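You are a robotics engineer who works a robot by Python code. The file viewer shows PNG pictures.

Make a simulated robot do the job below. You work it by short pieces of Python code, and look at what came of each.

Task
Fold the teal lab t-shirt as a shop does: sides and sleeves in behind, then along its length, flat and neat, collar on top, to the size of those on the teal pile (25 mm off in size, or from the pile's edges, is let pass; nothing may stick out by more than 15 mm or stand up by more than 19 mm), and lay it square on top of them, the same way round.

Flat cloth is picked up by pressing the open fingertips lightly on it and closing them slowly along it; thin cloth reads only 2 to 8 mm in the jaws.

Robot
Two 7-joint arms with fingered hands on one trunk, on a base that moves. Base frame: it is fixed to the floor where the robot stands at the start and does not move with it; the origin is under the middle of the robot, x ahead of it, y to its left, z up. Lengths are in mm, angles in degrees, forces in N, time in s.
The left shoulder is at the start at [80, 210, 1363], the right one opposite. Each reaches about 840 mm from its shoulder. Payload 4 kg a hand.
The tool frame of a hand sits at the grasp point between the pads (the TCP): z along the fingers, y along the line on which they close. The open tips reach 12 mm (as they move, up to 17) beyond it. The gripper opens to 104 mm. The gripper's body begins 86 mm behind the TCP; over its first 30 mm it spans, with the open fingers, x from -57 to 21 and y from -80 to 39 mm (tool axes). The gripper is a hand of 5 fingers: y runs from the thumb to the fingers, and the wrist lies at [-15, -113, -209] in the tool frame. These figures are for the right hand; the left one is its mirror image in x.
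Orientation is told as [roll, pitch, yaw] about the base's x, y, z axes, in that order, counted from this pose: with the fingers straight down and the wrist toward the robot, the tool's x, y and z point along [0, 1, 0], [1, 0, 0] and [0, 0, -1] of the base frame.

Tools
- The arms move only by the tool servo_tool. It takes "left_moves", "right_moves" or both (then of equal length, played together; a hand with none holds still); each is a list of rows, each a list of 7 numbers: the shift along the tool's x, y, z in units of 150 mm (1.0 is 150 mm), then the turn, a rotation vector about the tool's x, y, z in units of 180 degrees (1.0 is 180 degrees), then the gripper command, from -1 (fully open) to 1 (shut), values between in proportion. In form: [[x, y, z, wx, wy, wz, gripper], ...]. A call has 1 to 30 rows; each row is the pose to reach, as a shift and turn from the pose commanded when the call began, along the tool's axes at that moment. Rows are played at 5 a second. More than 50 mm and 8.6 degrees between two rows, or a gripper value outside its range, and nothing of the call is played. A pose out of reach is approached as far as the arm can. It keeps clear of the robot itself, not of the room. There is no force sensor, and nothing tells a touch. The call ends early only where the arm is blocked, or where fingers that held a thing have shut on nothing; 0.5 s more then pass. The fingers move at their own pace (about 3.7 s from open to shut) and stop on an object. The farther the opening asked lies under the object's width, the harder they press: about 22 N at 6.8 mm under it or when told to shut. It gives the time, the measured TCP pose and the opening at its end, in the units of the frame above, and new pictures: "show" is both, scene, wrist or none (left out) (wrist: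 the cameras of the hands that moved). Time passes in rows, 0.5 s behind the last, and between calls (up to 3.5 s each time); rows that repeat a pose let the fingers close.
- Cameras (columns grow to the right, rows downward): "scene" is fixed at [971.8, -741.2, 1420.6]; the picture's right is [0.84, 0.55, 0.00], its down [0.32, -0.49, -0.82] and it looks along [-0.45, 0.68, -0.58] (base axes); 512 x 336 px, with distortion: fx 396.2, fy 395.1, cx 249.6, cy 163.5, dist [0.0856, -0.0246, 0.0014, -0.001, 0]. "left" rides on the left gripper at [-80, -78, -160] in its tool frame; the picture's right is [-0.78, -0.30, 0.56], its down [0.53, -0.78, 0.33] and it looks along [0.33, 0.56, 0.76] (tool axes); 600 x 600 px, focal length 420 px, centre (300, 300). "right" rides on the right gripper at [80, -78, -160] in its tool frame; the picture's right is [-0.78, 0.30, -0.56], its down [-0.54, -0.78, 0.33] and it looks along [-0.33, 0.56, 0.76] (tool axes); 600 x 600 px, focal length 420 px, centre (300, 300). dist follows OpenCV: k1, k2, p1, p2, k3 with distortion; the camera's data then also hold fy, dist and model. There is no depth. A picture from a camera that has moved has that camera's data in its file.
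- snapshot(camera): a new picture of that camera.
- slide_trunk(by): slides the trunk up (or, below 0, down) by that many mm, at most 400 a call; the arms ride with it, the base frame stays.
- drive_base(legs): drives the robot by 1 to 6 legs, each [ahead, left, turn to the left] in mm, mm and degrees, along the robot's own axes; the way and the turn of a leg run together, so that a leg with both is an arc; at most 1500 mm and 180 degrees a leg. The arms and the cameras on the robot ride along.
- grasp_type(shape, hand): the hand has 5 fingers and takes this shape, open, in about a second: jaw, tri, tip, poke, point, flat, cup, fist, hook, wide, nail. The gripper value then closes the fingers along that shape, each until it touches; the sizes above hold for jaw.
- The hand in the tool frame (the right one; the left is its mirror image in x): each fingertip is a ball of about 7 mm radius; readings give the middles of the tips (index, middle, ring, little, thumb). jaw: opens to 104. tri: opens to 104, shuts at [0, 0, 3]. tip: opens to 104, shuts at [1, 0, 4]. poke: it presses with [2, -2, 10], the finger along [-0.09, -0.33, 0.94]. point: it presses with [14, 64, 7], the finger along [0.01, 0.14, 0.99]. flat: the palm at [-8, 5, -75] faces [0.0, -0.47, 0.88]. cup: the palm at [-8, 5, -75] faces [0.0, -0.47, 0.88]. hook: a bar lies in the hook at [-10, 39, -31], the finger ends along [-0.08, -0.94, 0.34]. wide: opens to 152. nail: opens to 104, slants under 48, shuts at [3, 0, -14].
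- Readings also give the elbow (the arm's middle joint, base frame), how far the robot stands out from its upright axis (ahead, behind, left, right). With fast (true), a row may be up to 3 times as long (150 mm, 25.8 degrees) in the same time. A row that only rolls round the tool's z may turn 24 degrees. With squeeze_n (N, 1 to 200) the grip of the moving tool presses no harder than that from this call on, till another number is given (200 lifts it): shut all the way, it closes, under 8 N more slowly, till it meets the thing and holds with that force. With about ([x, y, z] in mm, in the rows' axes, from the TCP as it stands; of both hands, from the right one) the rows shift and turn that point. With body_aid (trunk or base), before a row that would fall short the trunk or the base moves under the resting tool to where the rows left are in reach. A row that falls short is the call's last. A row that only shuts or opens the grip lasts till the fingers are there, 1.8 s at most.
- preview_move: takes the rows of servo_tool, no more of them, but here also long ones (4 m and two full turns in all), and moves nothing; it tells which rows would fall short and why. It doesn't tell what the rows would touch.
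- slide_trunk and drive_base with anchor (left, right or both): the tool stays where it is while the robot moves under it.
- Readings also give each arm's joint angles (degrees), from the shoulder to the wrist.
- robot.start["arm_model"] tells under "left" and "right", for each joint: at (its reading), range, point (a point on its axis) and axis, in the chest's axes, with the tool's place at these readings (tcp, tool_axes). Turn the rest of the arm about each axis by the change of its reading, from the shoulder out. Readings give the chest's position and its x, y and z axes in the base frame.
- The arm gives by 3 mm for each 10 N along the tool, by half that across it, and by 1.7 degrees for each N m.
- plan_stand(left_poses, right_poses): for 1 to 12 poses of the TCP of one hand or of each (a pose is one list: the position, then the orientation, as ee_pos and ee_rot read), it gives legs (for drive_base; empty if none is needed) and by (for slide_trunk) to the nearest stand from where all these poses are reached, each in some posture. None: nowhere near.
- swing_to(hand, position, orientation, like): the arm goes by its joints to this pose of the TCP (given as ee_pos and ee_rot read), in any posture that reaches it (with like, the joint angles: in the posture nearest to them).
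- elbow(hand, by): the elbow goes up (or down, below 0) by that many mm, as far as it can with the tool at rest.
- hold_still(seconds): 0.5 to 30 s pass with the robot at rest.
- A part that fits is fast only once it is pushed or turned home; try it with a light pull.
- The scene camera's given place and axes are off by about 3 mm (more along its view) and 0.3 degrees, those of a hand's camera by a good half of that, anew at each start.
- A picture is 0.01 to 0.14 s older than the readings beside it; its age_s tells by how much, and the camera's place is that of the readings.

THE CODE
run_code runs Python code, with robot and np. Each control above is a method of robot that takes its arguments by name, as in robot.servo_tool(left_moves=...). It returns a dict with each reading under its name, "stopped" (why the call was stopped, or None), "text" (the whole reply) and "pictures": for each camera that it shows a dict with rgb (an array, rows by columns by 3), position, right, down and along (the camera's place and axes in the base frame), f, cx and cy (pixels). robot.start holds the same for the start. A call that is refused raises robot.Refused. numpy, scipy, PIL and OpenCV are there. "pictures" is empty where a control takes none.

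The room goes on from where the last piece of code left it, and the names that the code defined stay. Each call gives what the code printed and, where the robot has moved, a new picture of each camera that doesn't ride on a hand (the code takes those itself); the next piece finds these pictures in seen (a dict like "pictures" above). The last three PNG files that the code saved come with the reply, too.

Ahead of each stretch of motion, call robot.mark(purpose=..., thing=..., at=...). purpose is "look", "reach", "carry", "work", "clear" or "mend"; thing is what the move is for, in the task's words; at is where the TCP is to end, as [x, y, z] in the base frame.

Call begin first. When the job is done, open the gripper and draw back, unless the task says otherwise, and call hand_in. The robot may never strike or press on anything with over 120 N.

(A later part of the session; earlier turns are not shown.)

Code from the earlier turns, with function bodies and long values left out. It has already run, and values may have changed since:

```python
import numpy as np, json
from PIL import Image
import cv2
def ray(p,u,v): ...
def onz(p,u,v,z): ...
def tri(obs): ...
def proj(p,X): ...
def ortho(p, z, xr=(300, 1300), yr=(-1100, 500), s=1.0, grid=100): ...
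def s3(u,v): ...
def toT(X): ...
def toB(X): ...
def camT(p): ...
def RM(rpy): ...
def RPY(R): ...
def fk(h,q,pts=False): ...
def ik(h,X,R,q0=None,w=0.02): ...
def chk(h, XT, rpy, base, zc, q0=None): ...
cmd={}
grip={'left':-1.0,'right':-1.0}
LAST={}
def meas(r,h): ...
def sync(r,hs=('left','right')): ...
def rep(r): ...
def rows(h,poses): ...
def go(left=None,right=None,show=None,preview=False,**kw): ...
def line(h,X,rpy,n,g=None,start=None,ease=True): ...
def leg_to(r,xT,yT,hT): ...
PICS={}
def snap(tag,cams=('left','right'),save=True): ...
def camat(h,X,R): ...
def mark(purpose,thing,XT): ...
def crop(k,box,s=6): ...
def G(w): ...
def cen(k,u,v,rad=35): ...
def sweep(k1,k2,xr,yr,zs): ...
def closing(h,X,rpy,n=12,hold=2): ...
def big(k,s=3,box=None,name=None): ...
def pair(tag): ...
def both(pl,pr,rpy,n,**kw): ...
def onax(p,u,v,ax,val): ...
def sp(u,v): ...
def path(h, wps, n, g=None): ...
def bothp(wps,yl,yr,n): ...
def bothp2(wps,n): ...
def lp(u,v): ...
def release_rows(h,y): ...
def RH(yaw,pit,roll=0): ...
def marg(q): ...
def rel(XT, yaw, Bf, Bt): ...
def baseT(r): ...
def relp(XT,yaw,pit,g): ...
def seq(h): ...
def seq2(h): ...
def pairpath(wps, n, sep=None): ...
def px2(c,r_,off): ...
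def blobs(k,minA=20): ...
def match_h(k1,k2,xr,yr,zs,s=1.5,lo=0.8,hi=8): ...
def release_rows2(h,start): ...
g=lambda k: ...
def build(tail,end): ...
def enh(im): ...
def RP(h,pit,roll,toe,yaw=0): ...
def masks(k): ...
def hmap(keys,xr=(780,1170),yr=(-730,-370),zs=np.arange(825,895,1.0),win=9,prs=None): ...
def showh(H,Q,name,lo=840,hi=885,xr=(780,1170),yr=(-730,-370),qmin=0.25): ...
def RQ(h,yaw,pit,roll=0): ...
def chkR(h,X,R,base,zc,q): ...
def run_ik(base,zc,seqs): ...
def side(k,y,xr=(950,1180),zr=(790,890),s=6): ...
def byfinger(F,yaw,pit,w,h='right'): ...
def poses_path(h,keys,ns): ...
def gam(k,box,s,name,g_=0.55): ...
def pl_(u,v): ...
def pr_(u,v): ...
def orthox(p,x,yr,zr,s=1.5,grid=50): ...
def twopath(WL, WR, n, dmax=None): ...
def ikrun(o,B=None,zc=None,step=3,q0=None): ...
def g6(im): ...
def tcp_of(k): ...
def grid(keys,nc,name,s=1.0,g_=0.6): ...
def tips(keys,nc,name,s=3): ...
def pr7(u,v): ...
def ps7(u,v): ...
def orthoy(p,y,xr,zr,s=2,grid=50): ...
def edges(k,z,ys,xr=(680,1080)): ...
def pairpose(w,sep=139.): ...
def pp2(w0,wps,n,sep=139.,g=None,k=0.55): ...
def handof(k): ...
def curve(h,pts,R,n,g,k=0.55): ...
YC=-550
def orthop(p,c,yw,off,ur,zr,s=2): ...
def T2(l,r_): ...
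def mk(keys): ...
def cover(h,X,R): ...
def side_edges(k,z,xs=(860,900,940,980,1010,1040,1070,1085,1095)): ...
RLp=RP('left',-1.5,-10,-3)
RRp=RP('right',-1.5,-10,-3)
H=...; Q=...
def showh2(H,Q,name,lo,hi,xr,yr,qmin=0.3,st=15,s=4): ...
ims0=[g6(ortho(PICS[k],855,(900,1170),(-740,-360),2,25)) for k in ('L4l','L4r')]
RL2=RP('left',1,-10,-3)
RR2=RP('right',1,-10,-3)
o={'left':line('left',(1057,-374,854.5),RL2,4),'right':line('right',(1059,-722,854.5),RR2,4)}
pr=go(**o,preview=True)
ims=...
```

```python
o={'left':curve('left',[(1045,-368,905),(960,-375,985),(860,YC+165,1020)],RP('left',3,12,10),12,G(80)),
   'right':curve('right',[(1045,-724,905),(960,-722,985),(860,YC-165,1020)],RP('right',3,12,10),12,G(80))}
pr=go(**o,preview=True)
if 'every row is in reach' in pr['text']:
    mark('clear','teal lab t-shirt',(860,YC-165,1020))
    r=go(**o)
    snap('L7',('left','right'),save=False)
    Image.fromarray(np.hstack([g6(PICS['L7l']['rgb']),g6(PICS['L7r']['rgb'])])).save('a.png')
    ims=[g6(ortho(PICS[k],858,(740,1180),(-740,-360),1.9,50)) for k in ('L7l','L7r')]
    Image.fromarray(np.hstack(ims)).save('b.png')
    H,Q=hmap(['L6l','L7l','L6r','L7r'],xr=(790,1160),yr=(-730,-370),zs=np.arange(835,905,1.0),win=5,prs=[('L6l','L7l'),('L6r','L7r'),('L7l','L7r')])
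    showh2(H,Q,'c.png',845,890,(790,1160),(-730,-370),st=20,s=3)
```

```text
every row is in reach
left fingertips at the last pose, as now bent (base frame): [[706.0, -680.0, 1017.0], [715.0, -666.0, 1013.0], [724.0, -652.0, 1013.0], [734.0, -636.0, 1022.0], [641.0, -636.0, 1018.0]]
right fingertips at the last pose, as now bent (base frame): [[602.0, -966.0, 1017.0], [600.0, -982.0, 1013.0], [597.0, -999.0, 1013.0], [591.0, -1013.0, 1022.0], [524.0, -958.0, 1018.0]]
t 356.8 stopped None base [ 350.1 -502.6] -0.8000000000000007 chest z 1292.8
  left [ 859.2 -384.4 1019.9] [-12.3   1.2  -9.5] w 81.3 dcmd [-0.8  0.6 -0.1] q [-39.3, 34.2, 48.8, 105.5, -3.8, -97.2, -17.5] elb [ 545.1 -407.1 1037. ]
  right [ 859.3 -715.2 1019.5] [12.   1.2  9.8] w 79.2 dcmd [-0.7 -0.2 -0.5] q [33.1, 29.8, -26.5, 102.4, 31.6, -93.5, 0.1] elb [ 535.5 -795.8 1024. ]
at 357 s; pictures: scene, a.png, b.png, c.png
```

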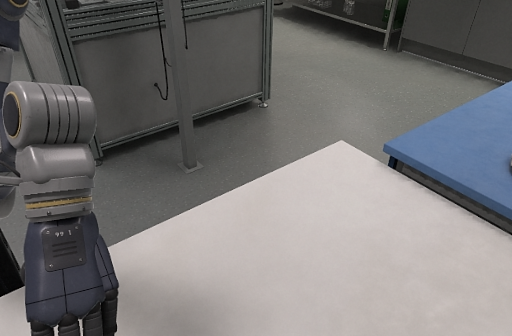

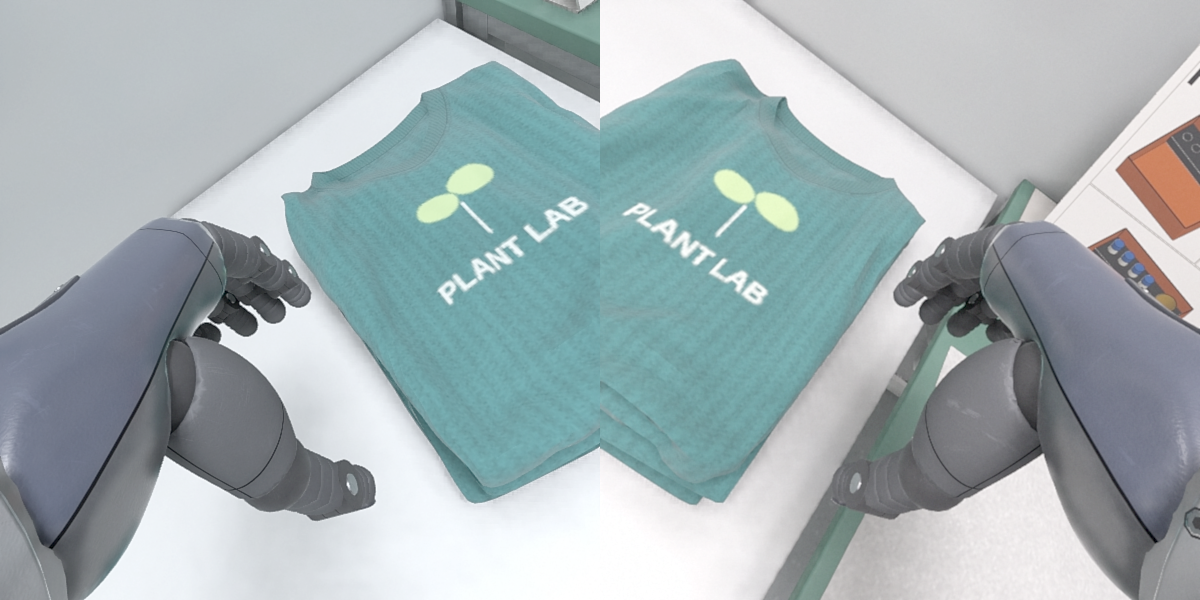

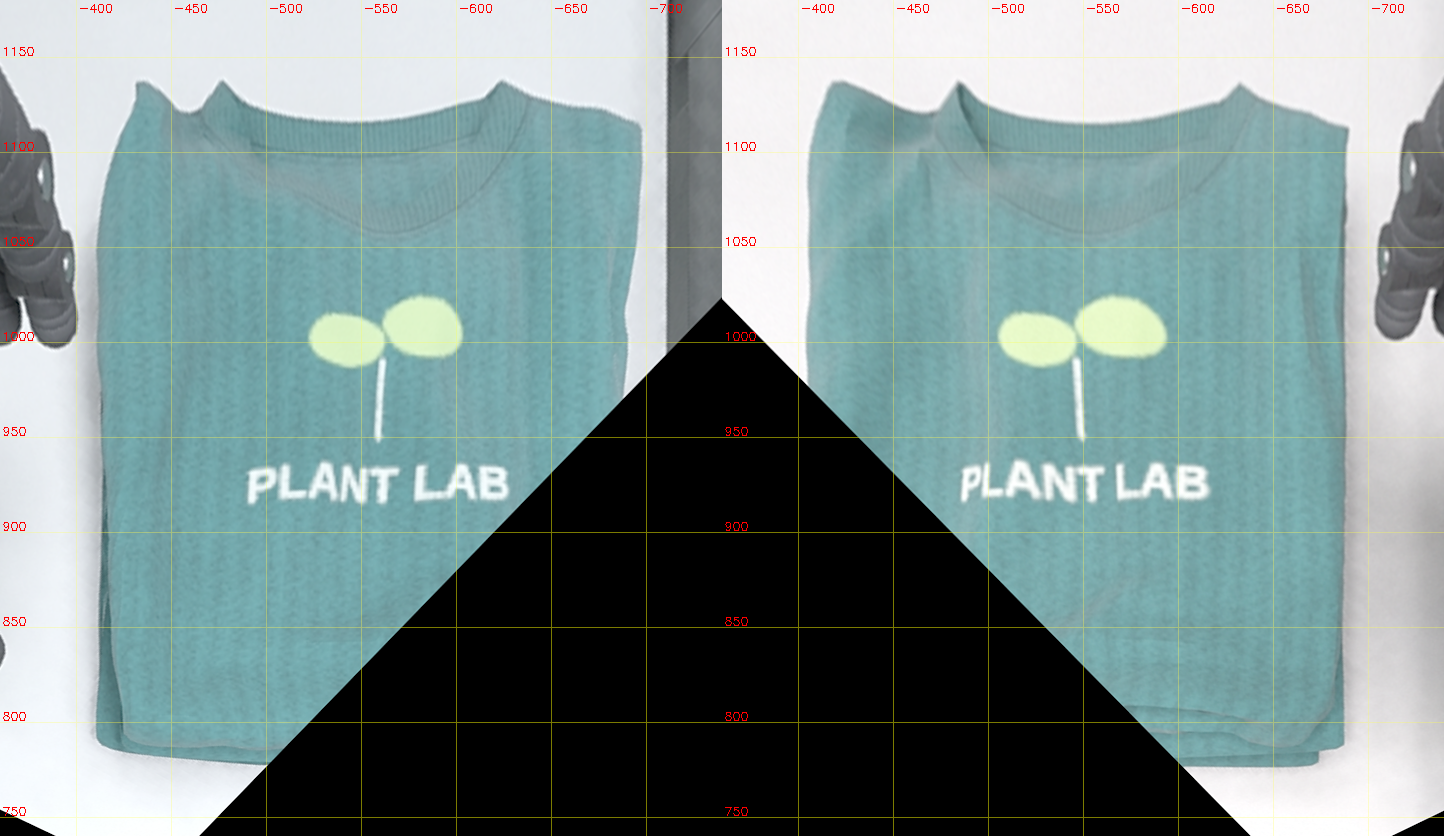

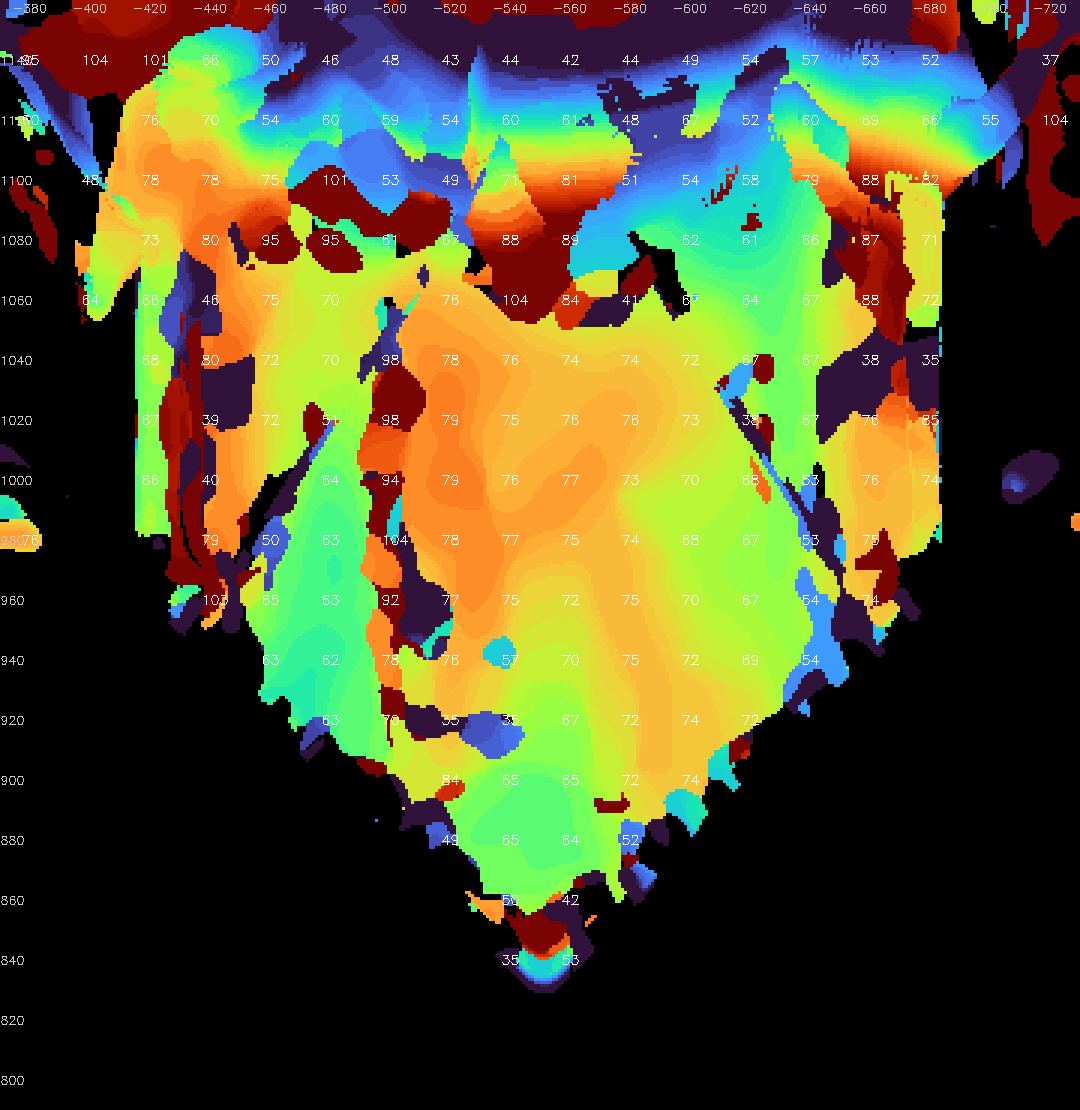

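```python
print('L corner',tri([(PICS['L7l'],283,195),(PICS['L7r'],132,59)]),tri([(PICS['L7l'],283,195),(PICS['L6l'],330,180)]))
print('table corner',tri([(PICS['L7l'],438,19),(PICS['L7r'],398,195)]))
Ha,Qa=hmap(['L1l','L7l','L1r','L7r'],xr=(770,960),yr=(-710,-390),zs=np.arange(840,900,1.0),win=5,prs=[('L1l','L7l'),('L1r','L7r')])
showh2(Ha,Qa,'a.png',845,890,(770,960),(-710,-390),st=15,s=4,qmin=0.35)
Hb,Qb=hmap(['L0l','L1l','L0r','L1r'],xr=(770,960),yr=(-710,-390),zs=np.arange(840,900,1.0),win=5,prs=[('L0l','L1l'),('L0r','L1r')])
showh2(Hb,Qb,'b.png',845,890,(770,960),(-710,-390),st=15,s=4,qmin=0.35)
rows_=[]
for z,ks in((826,('J7r','L1r','L7r')),(808,('J7r','L1r','L7r'))):
    rows_.append(np.hstack([g6(ortho(PICS[k],z,(760,860),(-720,-600),4,20)) for k in ks]))
Image.fromarray(np.vstack(rows_)).save('c.png')
```

```text
L corner (array([1112.9, -433.4,  879.1]), [0.4, 0.4]) (array([1119. , -433.7,  873.7]), [0.1, 0.1])
table corner (array([1295.2, -756.4,  804.4]), [0.3, 0.3])
at 357 s; pictures: a.png, b.png, c.png
```

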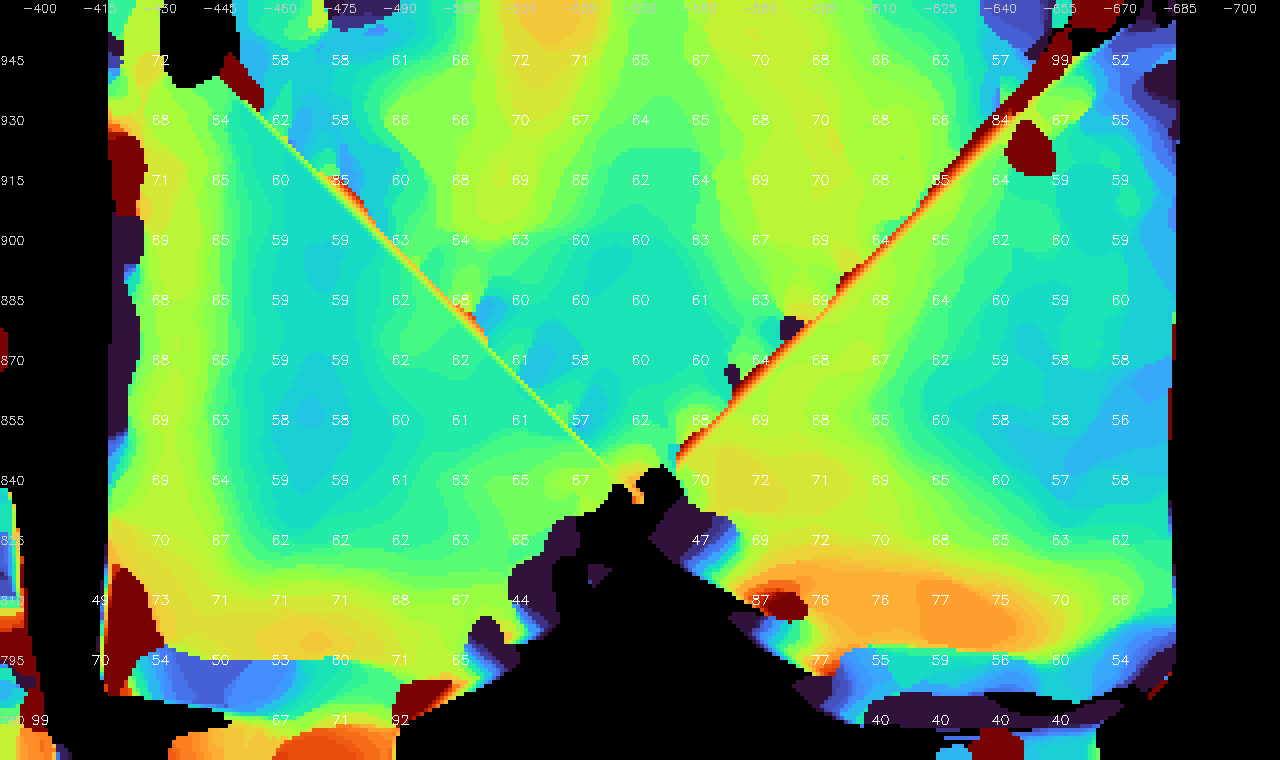

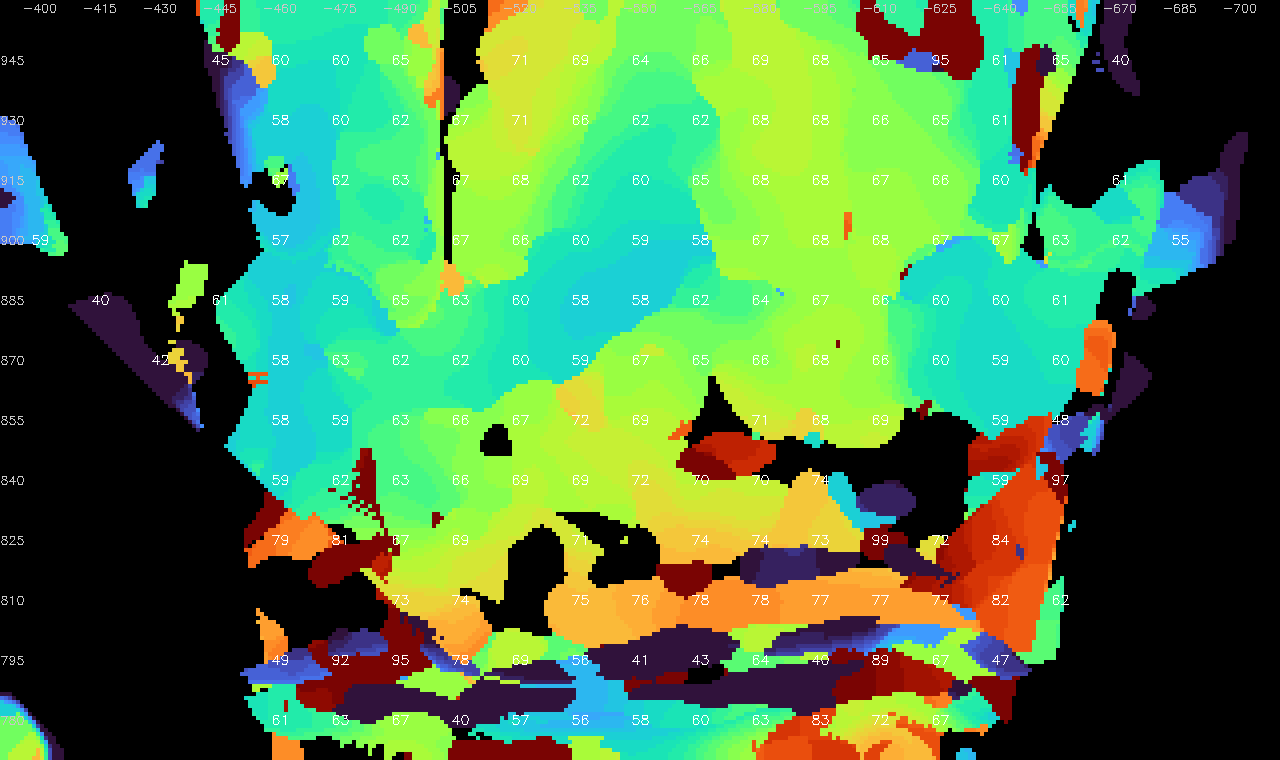

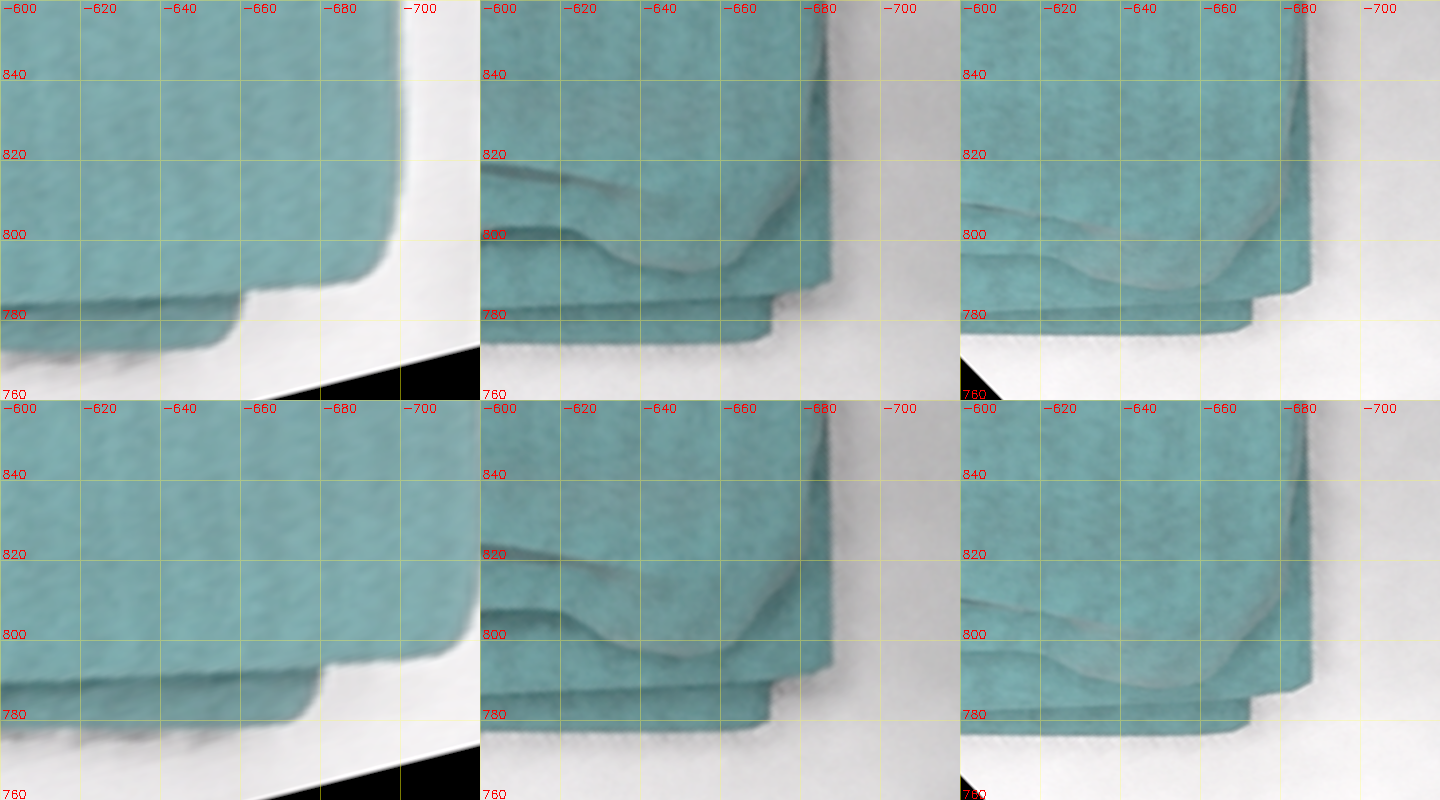

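```python
mark('work','teal lab t-shirt',(810,-620,800))
try:
    r=robot.grasp_type(shape='flat',hand='both')
except robot.Refused as e:
    print(e)
    r=robot.grasp_type(shape='flat',hand='left');r=robot.grasp_type(shape='flat',hand='right')
rep(r);print(r['text'])
snap('L8',('left','right','scene'),save=False)
Image.fromarray(np.hstack([g6(PICS['L8l']['rgb']),g6(PICS['L8r']['rgb'])])).save('a.png')
n_=np.array([0,-0.47,0.88]);t_=np.array([0,0.88,0.47]);pal=np.array([-8,5,-75.])
for h in('left','right'):
    T=np.array(r[h+'_fingertips']);print(h,'x',T[:,0],'t',((T-pal)@t_).round(),'n',((T-pal)@n_).round(1))
```

```text
no such shape or hand
t 358.6 stopped None base [ 350.1 -502.6] -0.8000000000000007 chest z 1292.8
  left [ 859.  -384.3 1020.1] [-12.3   1.2  -9.5] w 0.0 dcmd [-1.   0.7  0.1] q [-39.3, 34.2, 48.8, 105.5, -3.8, -97.2, -17.5] elb [ 545.1 -407.1 1037. ]
  right [ 859.4 -715.1 1020. ] [12.3  0.9  9.8] w 96.0 dcmd [-0.6 -0.1  0. ] q [33.2, 29.6, -26.3, 102.5, 32.0, -93.2, -0.1] elb [ 534.2 -795.2 1023. ]
clock: 358.6
left_ee_pos: [675.8, -654.9, 1020.1]
left_ee_rot: [-12.3, 1.2, -29.5]
left_gripper_width: 0.0
left_shape: flat
left_fingertips: [[-11.8, 96.1, -23.5], [9.9, 105.9, -19.0], [32.3, 98.0, -24.2], [53.3, 72.8, -33.8], [-43.4, 55.1, -46.3]]
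left_joint angles: [-39.3, 34.2, 48.8, 105.5, -3.8, -97.2, -17.5]
left_elbow: [373.0, -569.0, 1037.0]
right_ee_pos: [563.0, -965.9, 1020.0]
right_ee_rot: [12.3, 0.9, -10.2]
right_gripper_width: 96.0
right_shape: flat
right_fingertips: [[12.0, 95.5, -22.2], [-10.0, 102.9, -15.5], [-32.8, 91.2, -18.0], [-53.2, 72.1, -32.4], [47.2, 52.0, -45.7]]
right_joint angles: [33.2, 29.6, -26.3, 102.5, 32.0, -93.2, -0.1]
right_elbow: [230.0, -930.0, 1023.0]
trunk travel left (down, up): [-669.0, 171.0]
robot x, y, heading: [157.1, -592.0, -20.8]
stands out: [630.0, 270.0, 300.0, 350.0]
chest position: [160.8, -595.2, 1292.8]
chest axes: [[0.9357, -0.3529, -0.0025], [0.3529, 0.9357, 0.0006], [0.0021, -0.0014, 1.0]]
left x [-11.8   9.9  32.3  53.3 -43.4] t [104. 115. 106.  79.  58.] n [2.5 1.9 1.  4.4 1.7]
right x [ 12.  -10.  -32.8 -53.2  47.2] t [104. 114. 103.  79.  55.] n [3.9 6.3 9.6 6.  3.7]
at 359 s; pictures: scene, a.png
```

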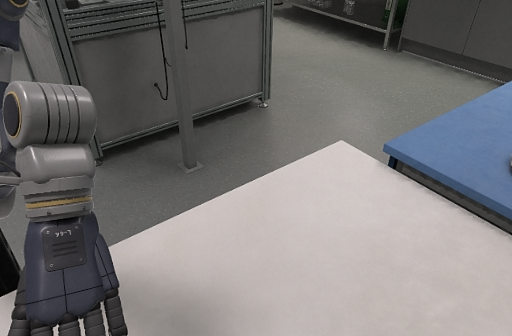

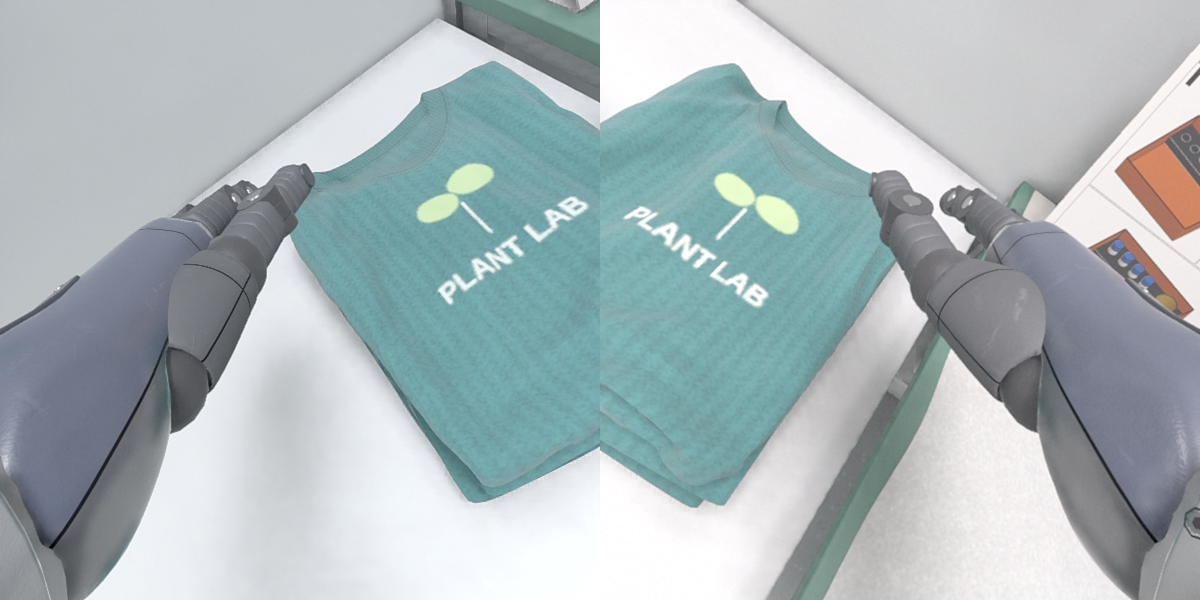

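```python
def flatpose(h,ref,yaw,pit=-24,t=75,roll=0):
    R=RP(h,pit,roll,0,yaw);pl=np.array([8 if h=='left' else -8,5,-75.])+t_*t+n_*10
    return np.array(ref,float)-R@pl,R
grip['left']=grip['right']=-1.0
P1={'left':((806,-480),-35),'right':((809,-592),35)}
o={}
for h,(xy,yw) in P1.items():
    Xh,R=flatpose(h,(*xy,895),yw)
    mid=(cmd[h][0]+Xh)/2+np.array([0,(20 if h=='left' else -20),15])
    o[h]=curve(h,[mid,Xh],R,13,-1,k=0.4)
    for z in (880,868,860,855,852,852): o[h].append((flatpose(h,(*xy,z),yw)[0],R,-1))
    T=np.array(LAST['r'][h+'_fingertips']);print(h,o[h][-1][0].round(),((R@T.T).T+o[h][-1][0]).round().tolist(),'cam',camat(h,*o[h][-1][:2])['position'].round())
ikrun(o,step=6)
pr=go(**o,preview=True)
```

```text
left [ 762. -459.  797.] [[819.0, -514.0, 857.0], [841.0, -502.0, 857.0], [846.0, -478.0, 859.0], [836.0, -446.0, 857.0], [763.0, -513.0, 861.0]] cam [ 604. -447.  910.]
right [ 765. -613.  797.] [[822.0, -558.0, 856.0], [843.0, -571.0, 853.0], [846.0, -596.0, 850.0], [839.0, -626.0, 856.0], [762.0, -558.0, 860.0]] cam [ 607. -625.  912.]
left [ 853. -386. 1010.] [-41.  31.  50. 106.  -1. -94. -18.] 0.0 [ 529. -400. 1030.] 21
left [ 798. -411.  921.] [-55.  -9.  46. 110.  25. -55. -15.] 0.0 [ 386. -252.  998.] 37
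left [ 762. -459.  840.] [-57. -21.  29.  98.  27. -19. -18.] 0.0 [ 356. -191. 1020.] 45
left [ 762. -459.  797.] [-63. -21.  32.  89.  31. -11. -21.] 0.0 [ 368. -187. 1018.] 44
right [ 853. -712. 1010.] [ 34.  27. -27. 102.  32. -90.  -3.] 0.0 [ 519. -788. 1018.] 25
right [ 800. -671.  920.] [ 40.  -3. -26. 108.  36. -68. -40.] 0.0 [ 393. -696.  995.] 39
right [ 765. -613.  840.] [ 38. -19. -23.  98.  53. -52. -79.] 0.0 [ 333. -647. 1015.] 47
right [ 765. -613.  797.] [ 39. -17. -22.  88.  59. -48. -87.] 0.0 [ 338. -651. 1012.] 49
every row is in reach
left fingertips at the last pose, as now bent (base frame): [[593.0, -762.0, 858.0], [618.0, -759.0, 858.0], [630.0, -739.0, 859.0], [633.0, -704.0, 857.0], [541.0, -742.0, 863.0]]
right fingertips at the last pose, as now bent (base frame): [[580.0, -806.0, 856.0], [595.0, -825.0, 854.0], [590.0, -849.0, 850.0], [573.0, -875.0, 855.0], [524.0, -785.0, 859.0]]
at 359 s; pictures: scene
```

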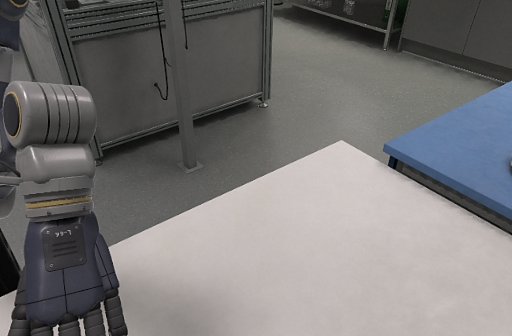

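```python
mark('work','teal lab t-shirt',o['right'][-1][0])
r=go(**o)
for h in('left','right'):
    X,R=meas(r,h);T=np.array(r[h+'_fingertips']);print(h,((R@T.T).T+X).round(1).tolist(),'cmd',((cmd[h][1]@T.T).T+cmd[h][0])[:,2].round(1))
snap('L9',('left','right'),save=False)
Image.fromarray(np.hstack([g6(PICS['L9l']['rgb']),g6(PICS['L9r']['rgb'])])).save('a.png')
```

```text
t 363.7 stopped None base [ 350.1 -502.6] -0.8000000000000007 chest z 1293.5
  left [ 760.9 -459.3  797.1] [ -0.3 -24.1 -34.9] w 0.0 dcmd [-1.2 -0.2  0.3] q [-65.1, -22.3, 31.5, 89.6, 27.2, -10.1, -16.1] elb [ 371.3 -180.9 1022. ]
  right [ 763.8 -612.9  796.1] [ -0.2 -23.9  35.4] w 96.0 dcmd [-1.3  0.  -0.7] q [40.2, -18.4, -22.7, 89.1, 59.3, -48.7, -89.0] elb [ 338.8 -647.2 1015. ]
left [[818.2, -513.5, 859.1], [839.7, -500.0, 859.5], [844.7, -478.2, 859.1], [837.3, -446.3, 861.6], [765.1, -510.7, 863.2]] cmd [858.5 859.  858.7 861.4 862.6]
right [[820.3, -558.1, 857.8], [843.2, -569.9, 857.6], [847.1, -593.5, 857.3], [840.0, -626.7, 860.7], [766.6, -560.4, 862.1]] cmd [858.6 858.4 858.  861.3 862.9]
at 364 s; pictures: scene, a.png
```

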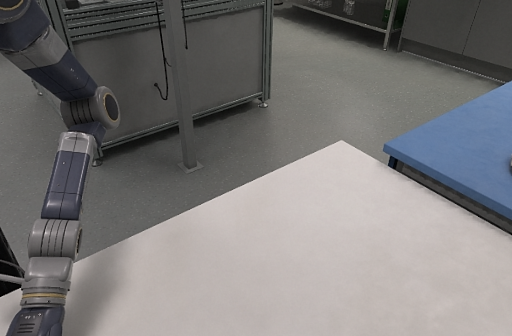

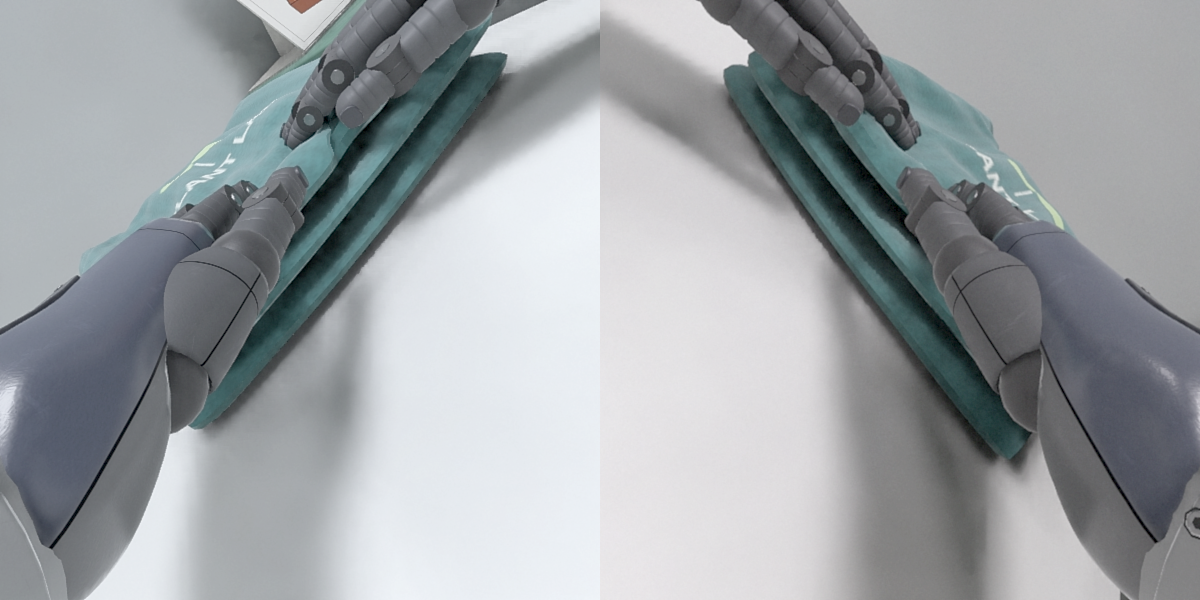

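```python
o={h:[(flatpose(h,(*xy,z),yw)[0],cmd[h][1],-1) for z in (849.5,847,846.5,846.5)] for h,(xy,yw) in P1.items()}
mark('work','teal lab t-shirt',o['right'][-1][0])
r=go(**o)
for h in('left','right'):
    X,R=meas(r,h);T=np.array(r[h+'_fingertips']);print(h,((R@T.T).T+X)[:,2].round(1).tolist(),'cmd',((cmd[h][1]@T.T).T+cmd[h][0])[:,2].round(1),'n',((T-pal)@n_).round(1))
P2={'left':((1072,-442),-6),'right':((1008,-562),30)}
o={}
for h,(xy,yw) in P2.items():
    xy1,yw1=P1[h];Xh,R=flatpose(h,(*xy,905),yw)
    up=[(flatpose(h,(*xy1,z),yw1)[0],cmd[h][1],-1) for z in (852,866,885)]
    keep=cmd[h];cmd[h]=(up[-1][0],up[-1][1])
    mid=(up[-1][0]+Xh)/2+np.array([0,0,22])
    o[h]=up+curve(h,[mid,Xh],R,10,-1,k=0.3);cmd[h]=keep
    for z in (888,874,863,856,851): o[h].append((flatpose(h,(*xy,z),yw)[0],R,-1))
    T=np.array(LAST['r'][h+'_fingertips']);print(h,o[h][-1][0].round(),((R@T.T).T+o[h][-1][0]).round().tolist(),'cam',camat(h,*o[h][-1][:2])['position'].round())
ikrun(o,step=6)
pr=go(**o,preview=True);o_p2=o
```

```text
t 365.1 stopped None base [ 350.1 -502.6] -0.8000000000000007 chest z 1293.5
  left [ 760.7 -459.9  793. ] [ -0.2 -24.4 -34.9] w 96.0 dcmd [-1.4 -0.8  1.7] q [-65.6, -22.2, 31.5, 88.5, 27.5, -8.7, -16.3] elb [ 372.2 -180.6 1022. ]
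  right [ 763.8 -613.7  792.3] [ -0.3 -24.2  35.4] w 0.0 dcmd [-1.3 -0.7  1. ] q [40.2, -18.1, -22.5, 88.0, 60.4, -48.4, -90.4] elb [ 340.1 -647.8 1014. ]
left [855.0, 856.3, 856.3, 857.9, 859.2] cmd [852.7 854.  854.1 855.9 857.1] n [ 1.6 -0.5  0.2  0.   0.5]
right [854.7, 854.3, 854.0, 855.8, 858.4] cmd [853.4 852.9 852.5 854.4 857.4] n [0.9 0.6 1.7 1.7 0.2]
left [1023. -445.  796.] [[1100.0, -464.0, 857.0], [1114.0, -443.0, 859.0], [1105.0, -420.0, 859.0], [1084.0, -397.0, 860.0], [1052.0, -488.0, 862.0]] cam [ 880. -511.  909.]
right [ 962. -579.  796.] [[1024.0, -529.0, 858.0], [1046.0, -544.0, 857.0], [1047.0, -568.0, 857.0], [1037.0, -599.0, 859.0], [970.0, -527.0, 862.0]] cam [ 804. -577.  911.]
left [ 762. -459.  797.] [-66. -21.  33.  89.  27. -11. -17.] 0.0 [ 372. -182. 1020.] 41
left [ 861. -454.  860.] [-55.  -2.  38.  90.  12. -28. -12.] 0.0 [ 406. -278.  994.] 52
left [1023. -445.  850.] [-39.  33.  47.  53. -16. -18.  -9.] 0.0 [ 540. -402. 1036.] 51
left [1023. -445.  796.] [-34.  35.  47.  39. -17.  -6. -10.] 0.0 [ 554. -396. 1040.] 37
right [ 765. -613.  797.] [ 40. -17. -23.  88.  59. -48. -88.] 0.0 [ 339. -649. 1013.] 49
right [ 839. -600.  859.] [ 37.  -4. -35.  91.  46. -43. -58.] 0.0 [ 389. -699.  996.] 56
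right [ 962. -579.  850.] [ 20.  23. -39.  65.  47. -27. -38.] 0.0 [ 516. -761. 1012.] 63
right [ 962. -579.  796.] [ 19.  24. -41.  52.  67. -18. -57.] 0.0 [ 525. -762. 1015.] 50
every row is in reach
left fingertips at the last pose, as now bent (base frame): [[873.0, -812.0, 857.0], [893.0, -796.0, 857.0], [895.0, -772.0, 857.0], [881.0, -741.0, 859.0], [821.0, -818.0, 862.0]]
right fingertips at the last pose, as now bent (base frame): [[780.0, -847.0, 857.0], [794.0, -867.0, 857.0], [790.0, -891.0, 857.0], [768.0, -916.0, 860.0], [730.0, -827.0, 862.0]]
at 366 s; pictures: scene
```

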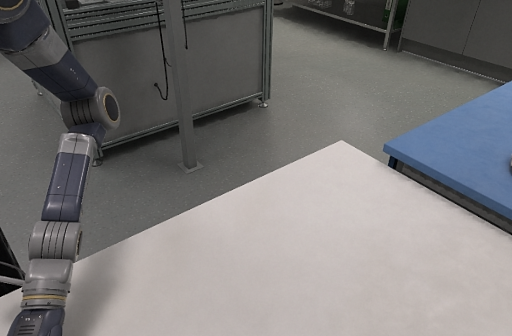

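```python
o=o_p2
for h,(xy,yw) in P2.items():
    for z in (849,848.5): o[h].append((flatpose(h,(*xy,z),yw)[0],o[h][-1][1],-1))
mark('work','teal lab t-shirt',o['right'][-1][0])
r=go(**o)
for h in('left','right'):
    X,R=meas(r,h);T=np.array(r[h+'_fingertips']);print(h,((R@T.T).T+X)[:,2].round(1).tolist(),'cmd',((cmd[h][1]@T.T).T+cmd[h][0])[:,2].round(1),'n',((T-pal)@n_).round(1))
snap('M0',('left','right'),save=False)
Image.fromarray(np.hstack([g6(PICS['M0l']['rgb']),g6(PICS['M0r']['rgb'])])).save('a.png')
```

```text
t 370.6 stopped None base [ 350.1 -502.6] -0.8000000000000007 chest z 1293.5
  left [1022.6 -445.4  793.3] [ -0.3 -23.9  -5.7] w 0.0 dcmd [-0.8 -0.5  0. ] q [-34.5, 33.1, 44.7, 41.4, -18.3, -7.1, -6.2] elb [ 549.8 -393.7 1034. ]
  right [ 961.6 -579.7  793.9] [ -0.3 -24.1  30. ] w 0.0 dcmd [-0.8 -0.6  0.6] q [22.6, 24.1, -47.6, 54.3, 65.7, -16.7, -53.2] elb [ 524.4 -771.2 1014. ]
left [854.9, 855.8, 853.7, 857.0, 859.3] cmd [855.  856.  853.9 857.3 859.1] n [ 1.5 -0.5  2.3  0.8  0.5]
right [856.1, 860.3, 855.5, 859.2, 859.9] cmd [855.4 859.5 854.5 858.2 859.4] n [ 0.9 -4.   1.7 -0.2  0.3]
at 371 s; pictures: scene, a.png
```

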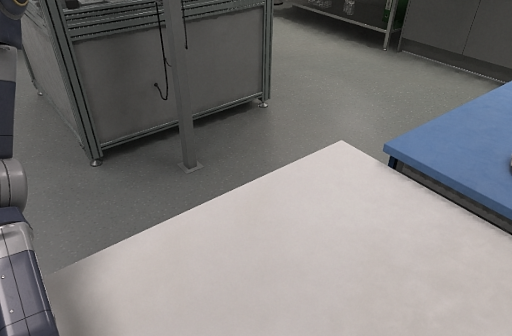

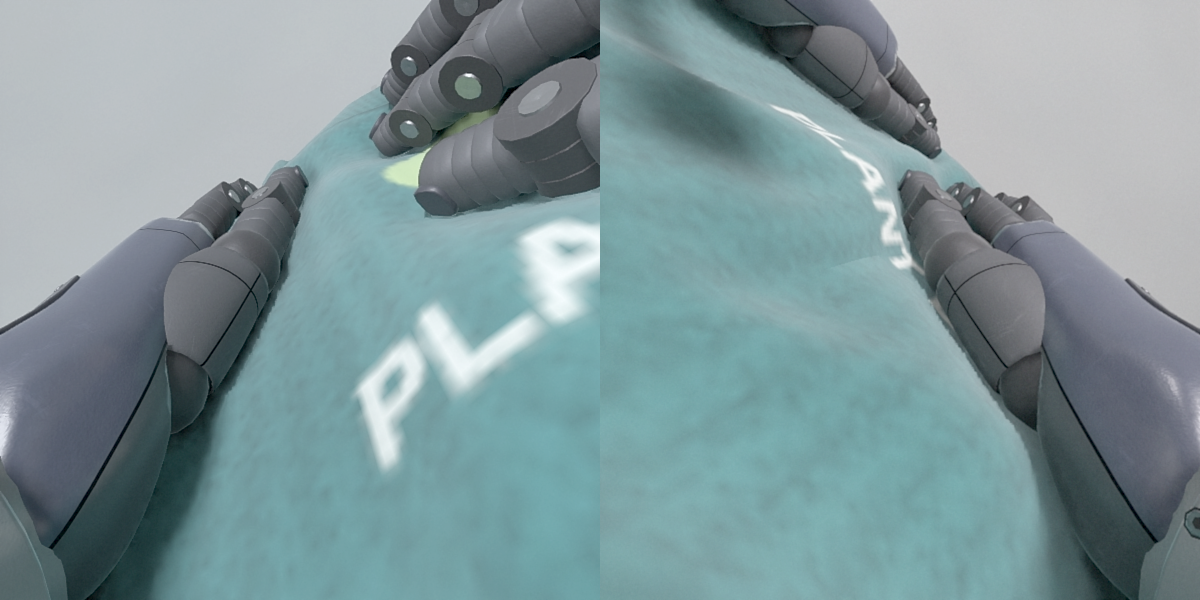

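```python
o={}
for h,(xy,yw) in P2.items():
    up=[(flatpose(h,(*xy,z),yw)[0],cmd[h][1],-1) for z in (854,868,888)]
    keep=cmd[h];cmd[h]=(up[-1][0],up[-1][1]);s=1 if h=='left' else -1
    Xe=np.array([860,YC+s*165,1020.]);mid=0.55*up[-1][0]+0.45*Xe+np.array([10,0,25])
    o[h]=up+curve(h,[mid,Xe],RP(h,3,12,10),11,-1,k=0.35);cmd[h]=keep
pr=go(**o,preview=True)
if 'every row is in reach' in pr['text']:
    mark('clear','teal lab t-shirt',(785,YC-160,1060))
    r=go(**o)
    snap('M1',('left','right'),save=False)
    Image.fromarray(np.hstack([g6(PICS['M1l']['rgb']),g6(PICS['M1r']['rgb'])])).save('a.png')
    ims=[g6(ortho(PICS[k],858,(740,1180),(-740,-360),1.9,50)) for k in ('M1l','M1r')]
    Image.fromarray(np.hstack(ims)).save('b.png')
    H,Q=hmap(['M1l','M1r'],xr=(790,1160),yr=(-730,-370),zs=np.arange(840,895,1.0),win=6)
    showh2(H,Q,'c.png',845,890,(790,1160),(-730,-370),st=20,s=3)
```

```text
every row is in reach
left fingertips at the last pose, as now bent (base frame): [[757.0, -708.0, 1045.0], [774.0, -695.0, 1035.0], [778.0, -671.0, 1035.0], [772.0, -639.0, 1042.0], [712.0, -709.0, 1073.0]]
right fingertips at the last pose, as now bent (base frame): [[659.0, -976.0, 1046.0], [666.0, -999.0, 1035.0], [652.0, -1019.0, 1036.0], [627.0, -1039.0, 1043.0], [624.0, -946.0, 1074.0]]
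t 375.3 stopped None base [ 350.1 -502.6] -0.8000000000000007 chest z 1293.8
  left [ 858.9 -384.6 1019.8] [-12.3   0.9  -9.5] w 0.0 dcmd [-1.1  0.4 -0.2] q [-35.8, 31.7, 43.7, 105.6, -0.8, -96.8, -14.6] elb [ 542.8 -392.  1031. ]
  right [ 859.1 -714.7 1020.3] [12.2  0.9  9.7] w 96.0 dcmd [-0.9  0.3  0.3] q [36.9, 30.5, -31.4, 102.5, 33.5, -91.9, 1.8] elb [ 532.  -806.7 1027. ]
at 375 s; pictures: scene, a.png, b.png, c.png
```

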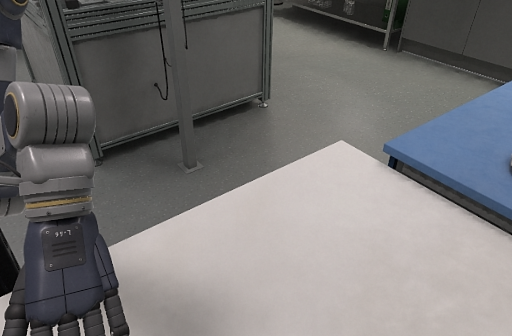

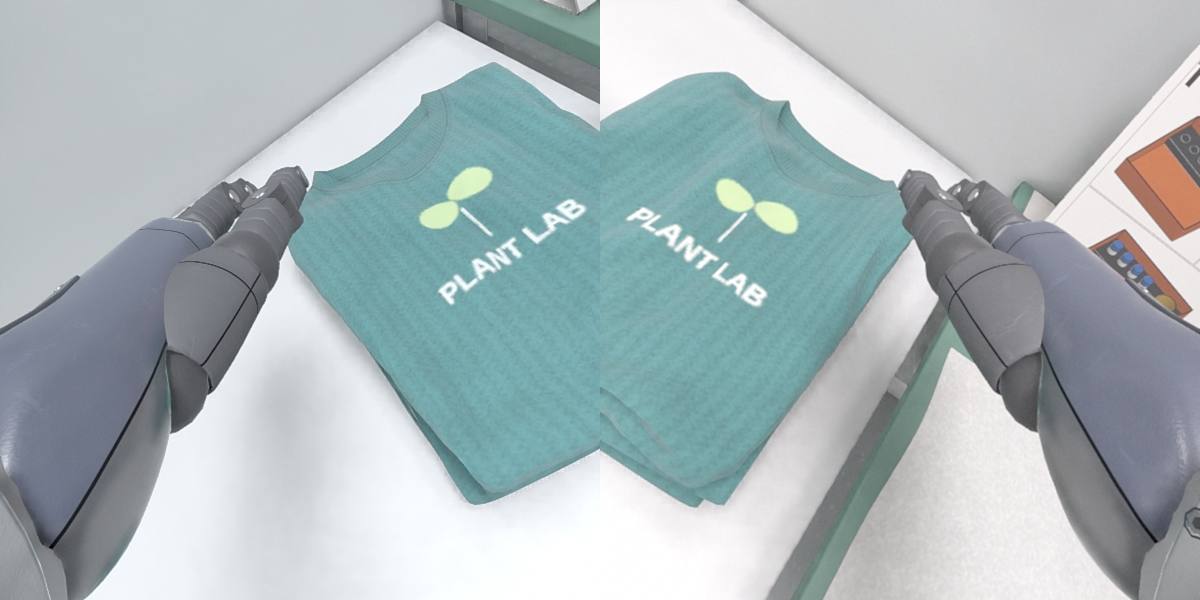

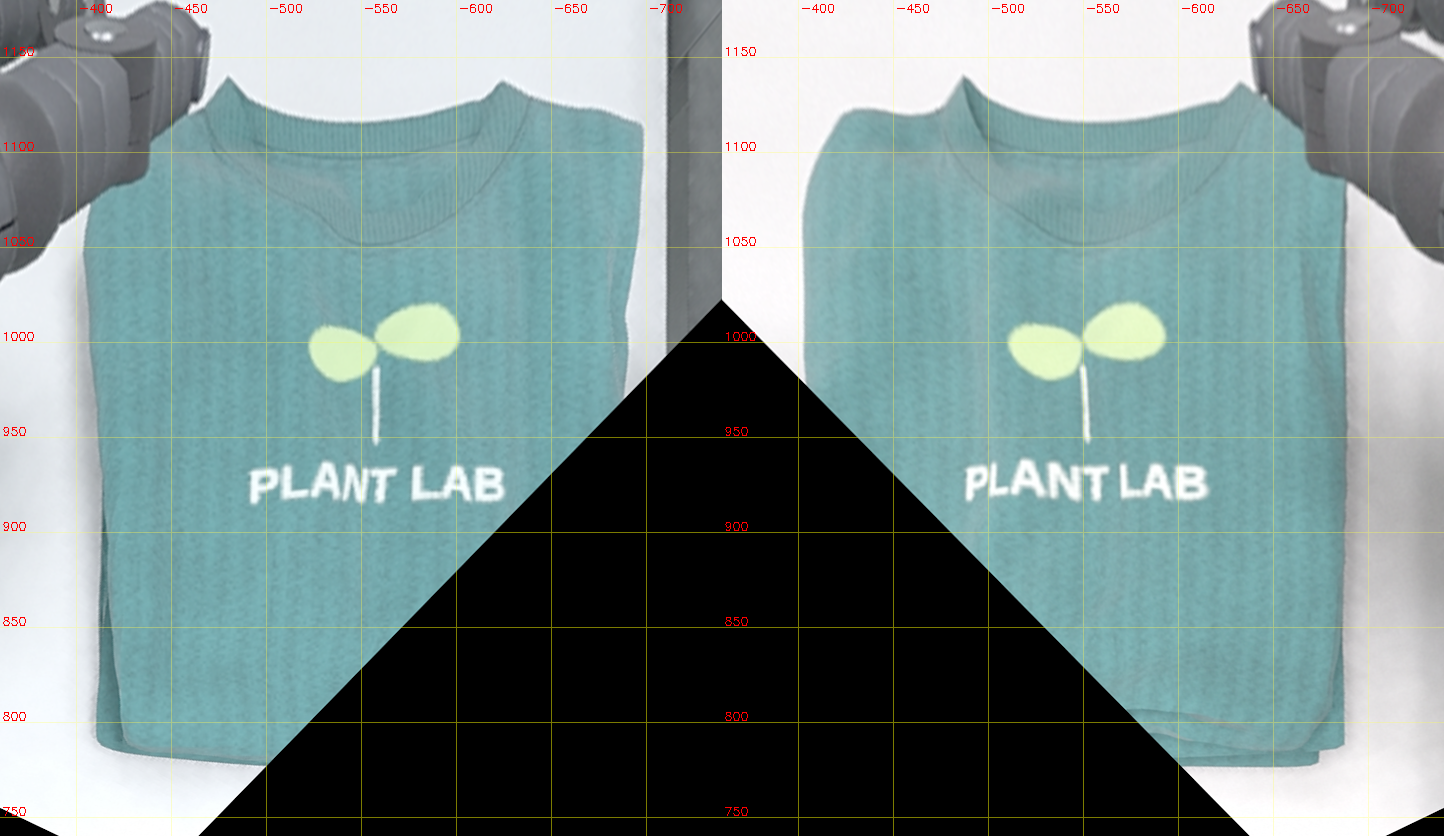

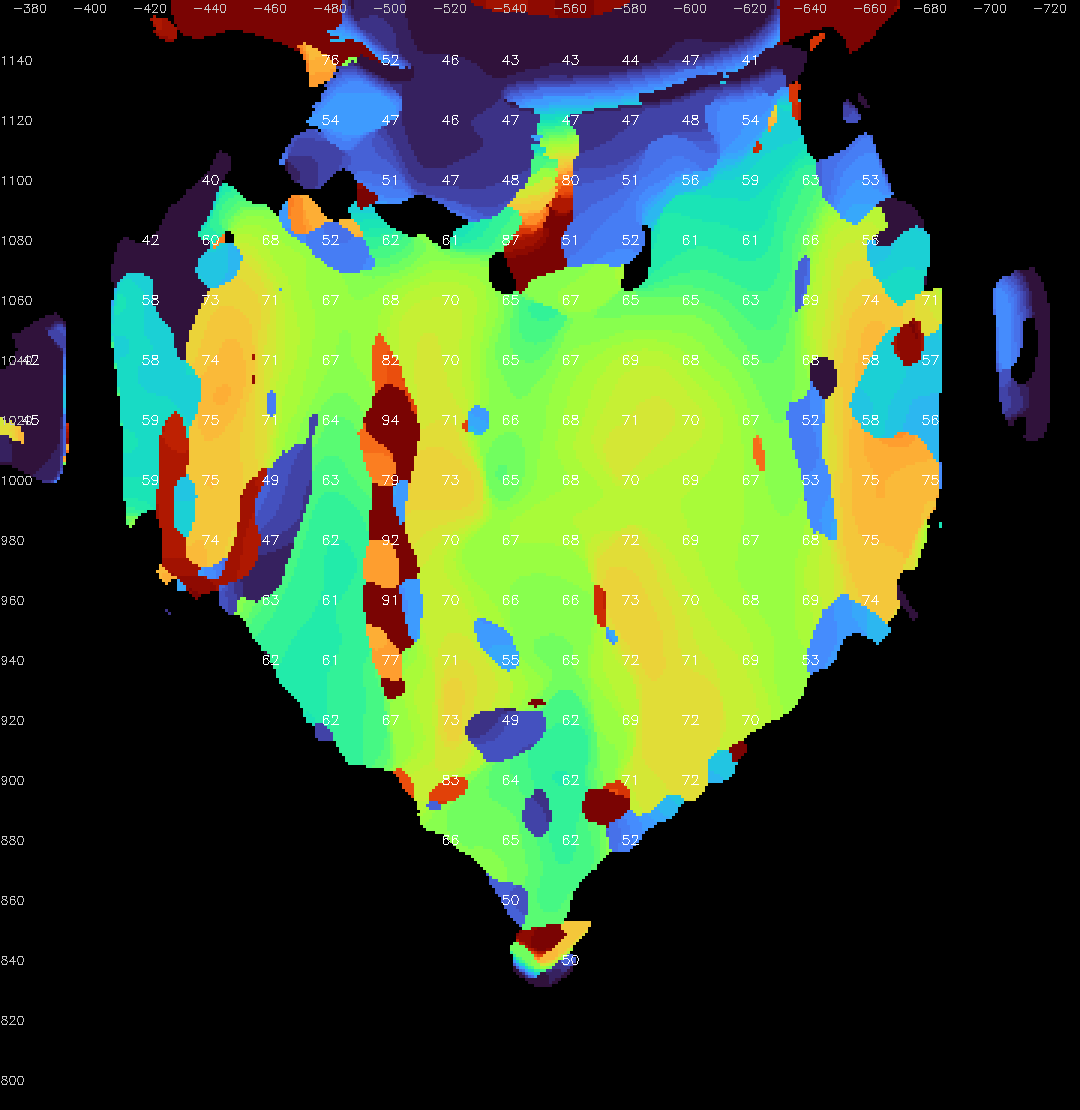

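```python
o={'left':line('left',(775,YC+160,1060),RP('left',3,12,10),5,-1),'right':line('right',(775,YC-160,1060),RP('right',3,12,10),5,-1)}
pr=go(**o,preview=True)
if 'every row is in reach' in pr['text']:
    mark('clear','teal lab t-shirt',(775,YC-160,1060))
    r=go(**o)
    snap('M2',('left','right'),save=False)
    Image.fromarray(np.hstack([g6(PICS['M2l']['rgb']),g6(PICS['M2r']['rgb'])])).save('a.png')
    ims=[g6(ortho(PICS[k],858,(740,1180),(-740,-360),1.9,50)) for k in ('M2l','M2r')]
    Image.fromarray(np.hstack(ims)).save('b.png')
    Ha,Qa=hmap(['M1l','M2l','M1r','M2r'],xr=(770,1140),yr=(-710,-390),zs=np.arange(840,900,1.0),win=5,prs=[('M1l','M2l'),('M1r','M2r')])
    showh2(Ha,Qa,'c.png',845,890,(770,1140),(-710,-390),st=15,s=3,qmin=0.35)
```

```text
every row is in reach
left fingertips at the last pose, as now bent (base frame): [[675.0, -684.0, 1085.0], [695.0, -671.0, 1075.0], [697.0, -647.0, 1075.0], [690.0, -615.0, 1082.0], [630.0, -685.0, 1114.0]]
right fingertips at the last pose, as now bent (base frame): [[581.0, -942.0, 1086.0], [587.0, -965.0, 1075.0], [574.0, -985.0, 1074.0], [549.0, -1005.0, 1083.0], [546.0, -913.0, 1114.0]]
t 376.8 stopped None base [ 350.1 -502.6] -0.8000000000000007 chest z 1293.8
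  left [ 774.  -390.1 1060.3] [-12.3   0.8  -9.5] w 0.0 dcmd [-1.  -0.1  0.3] q [-41.1, 26.2, 42.8, 125.1, -0.2, -110.6, -8.8] elb [ 514.4 -384.2 1018. ]
  right [ 773.8 -709.7 1060.8] [12.1  0.8  9.7] w 96.0 dcmd [-1.2  0.3  0.8] q [41.2, 25.1, -29.4, 122.2, 35.2, -106.6, 4.9] elb [ 505.8 -796.  1015. ]
at 377 s; pictures: scene, a.png, b.png, c.png
```

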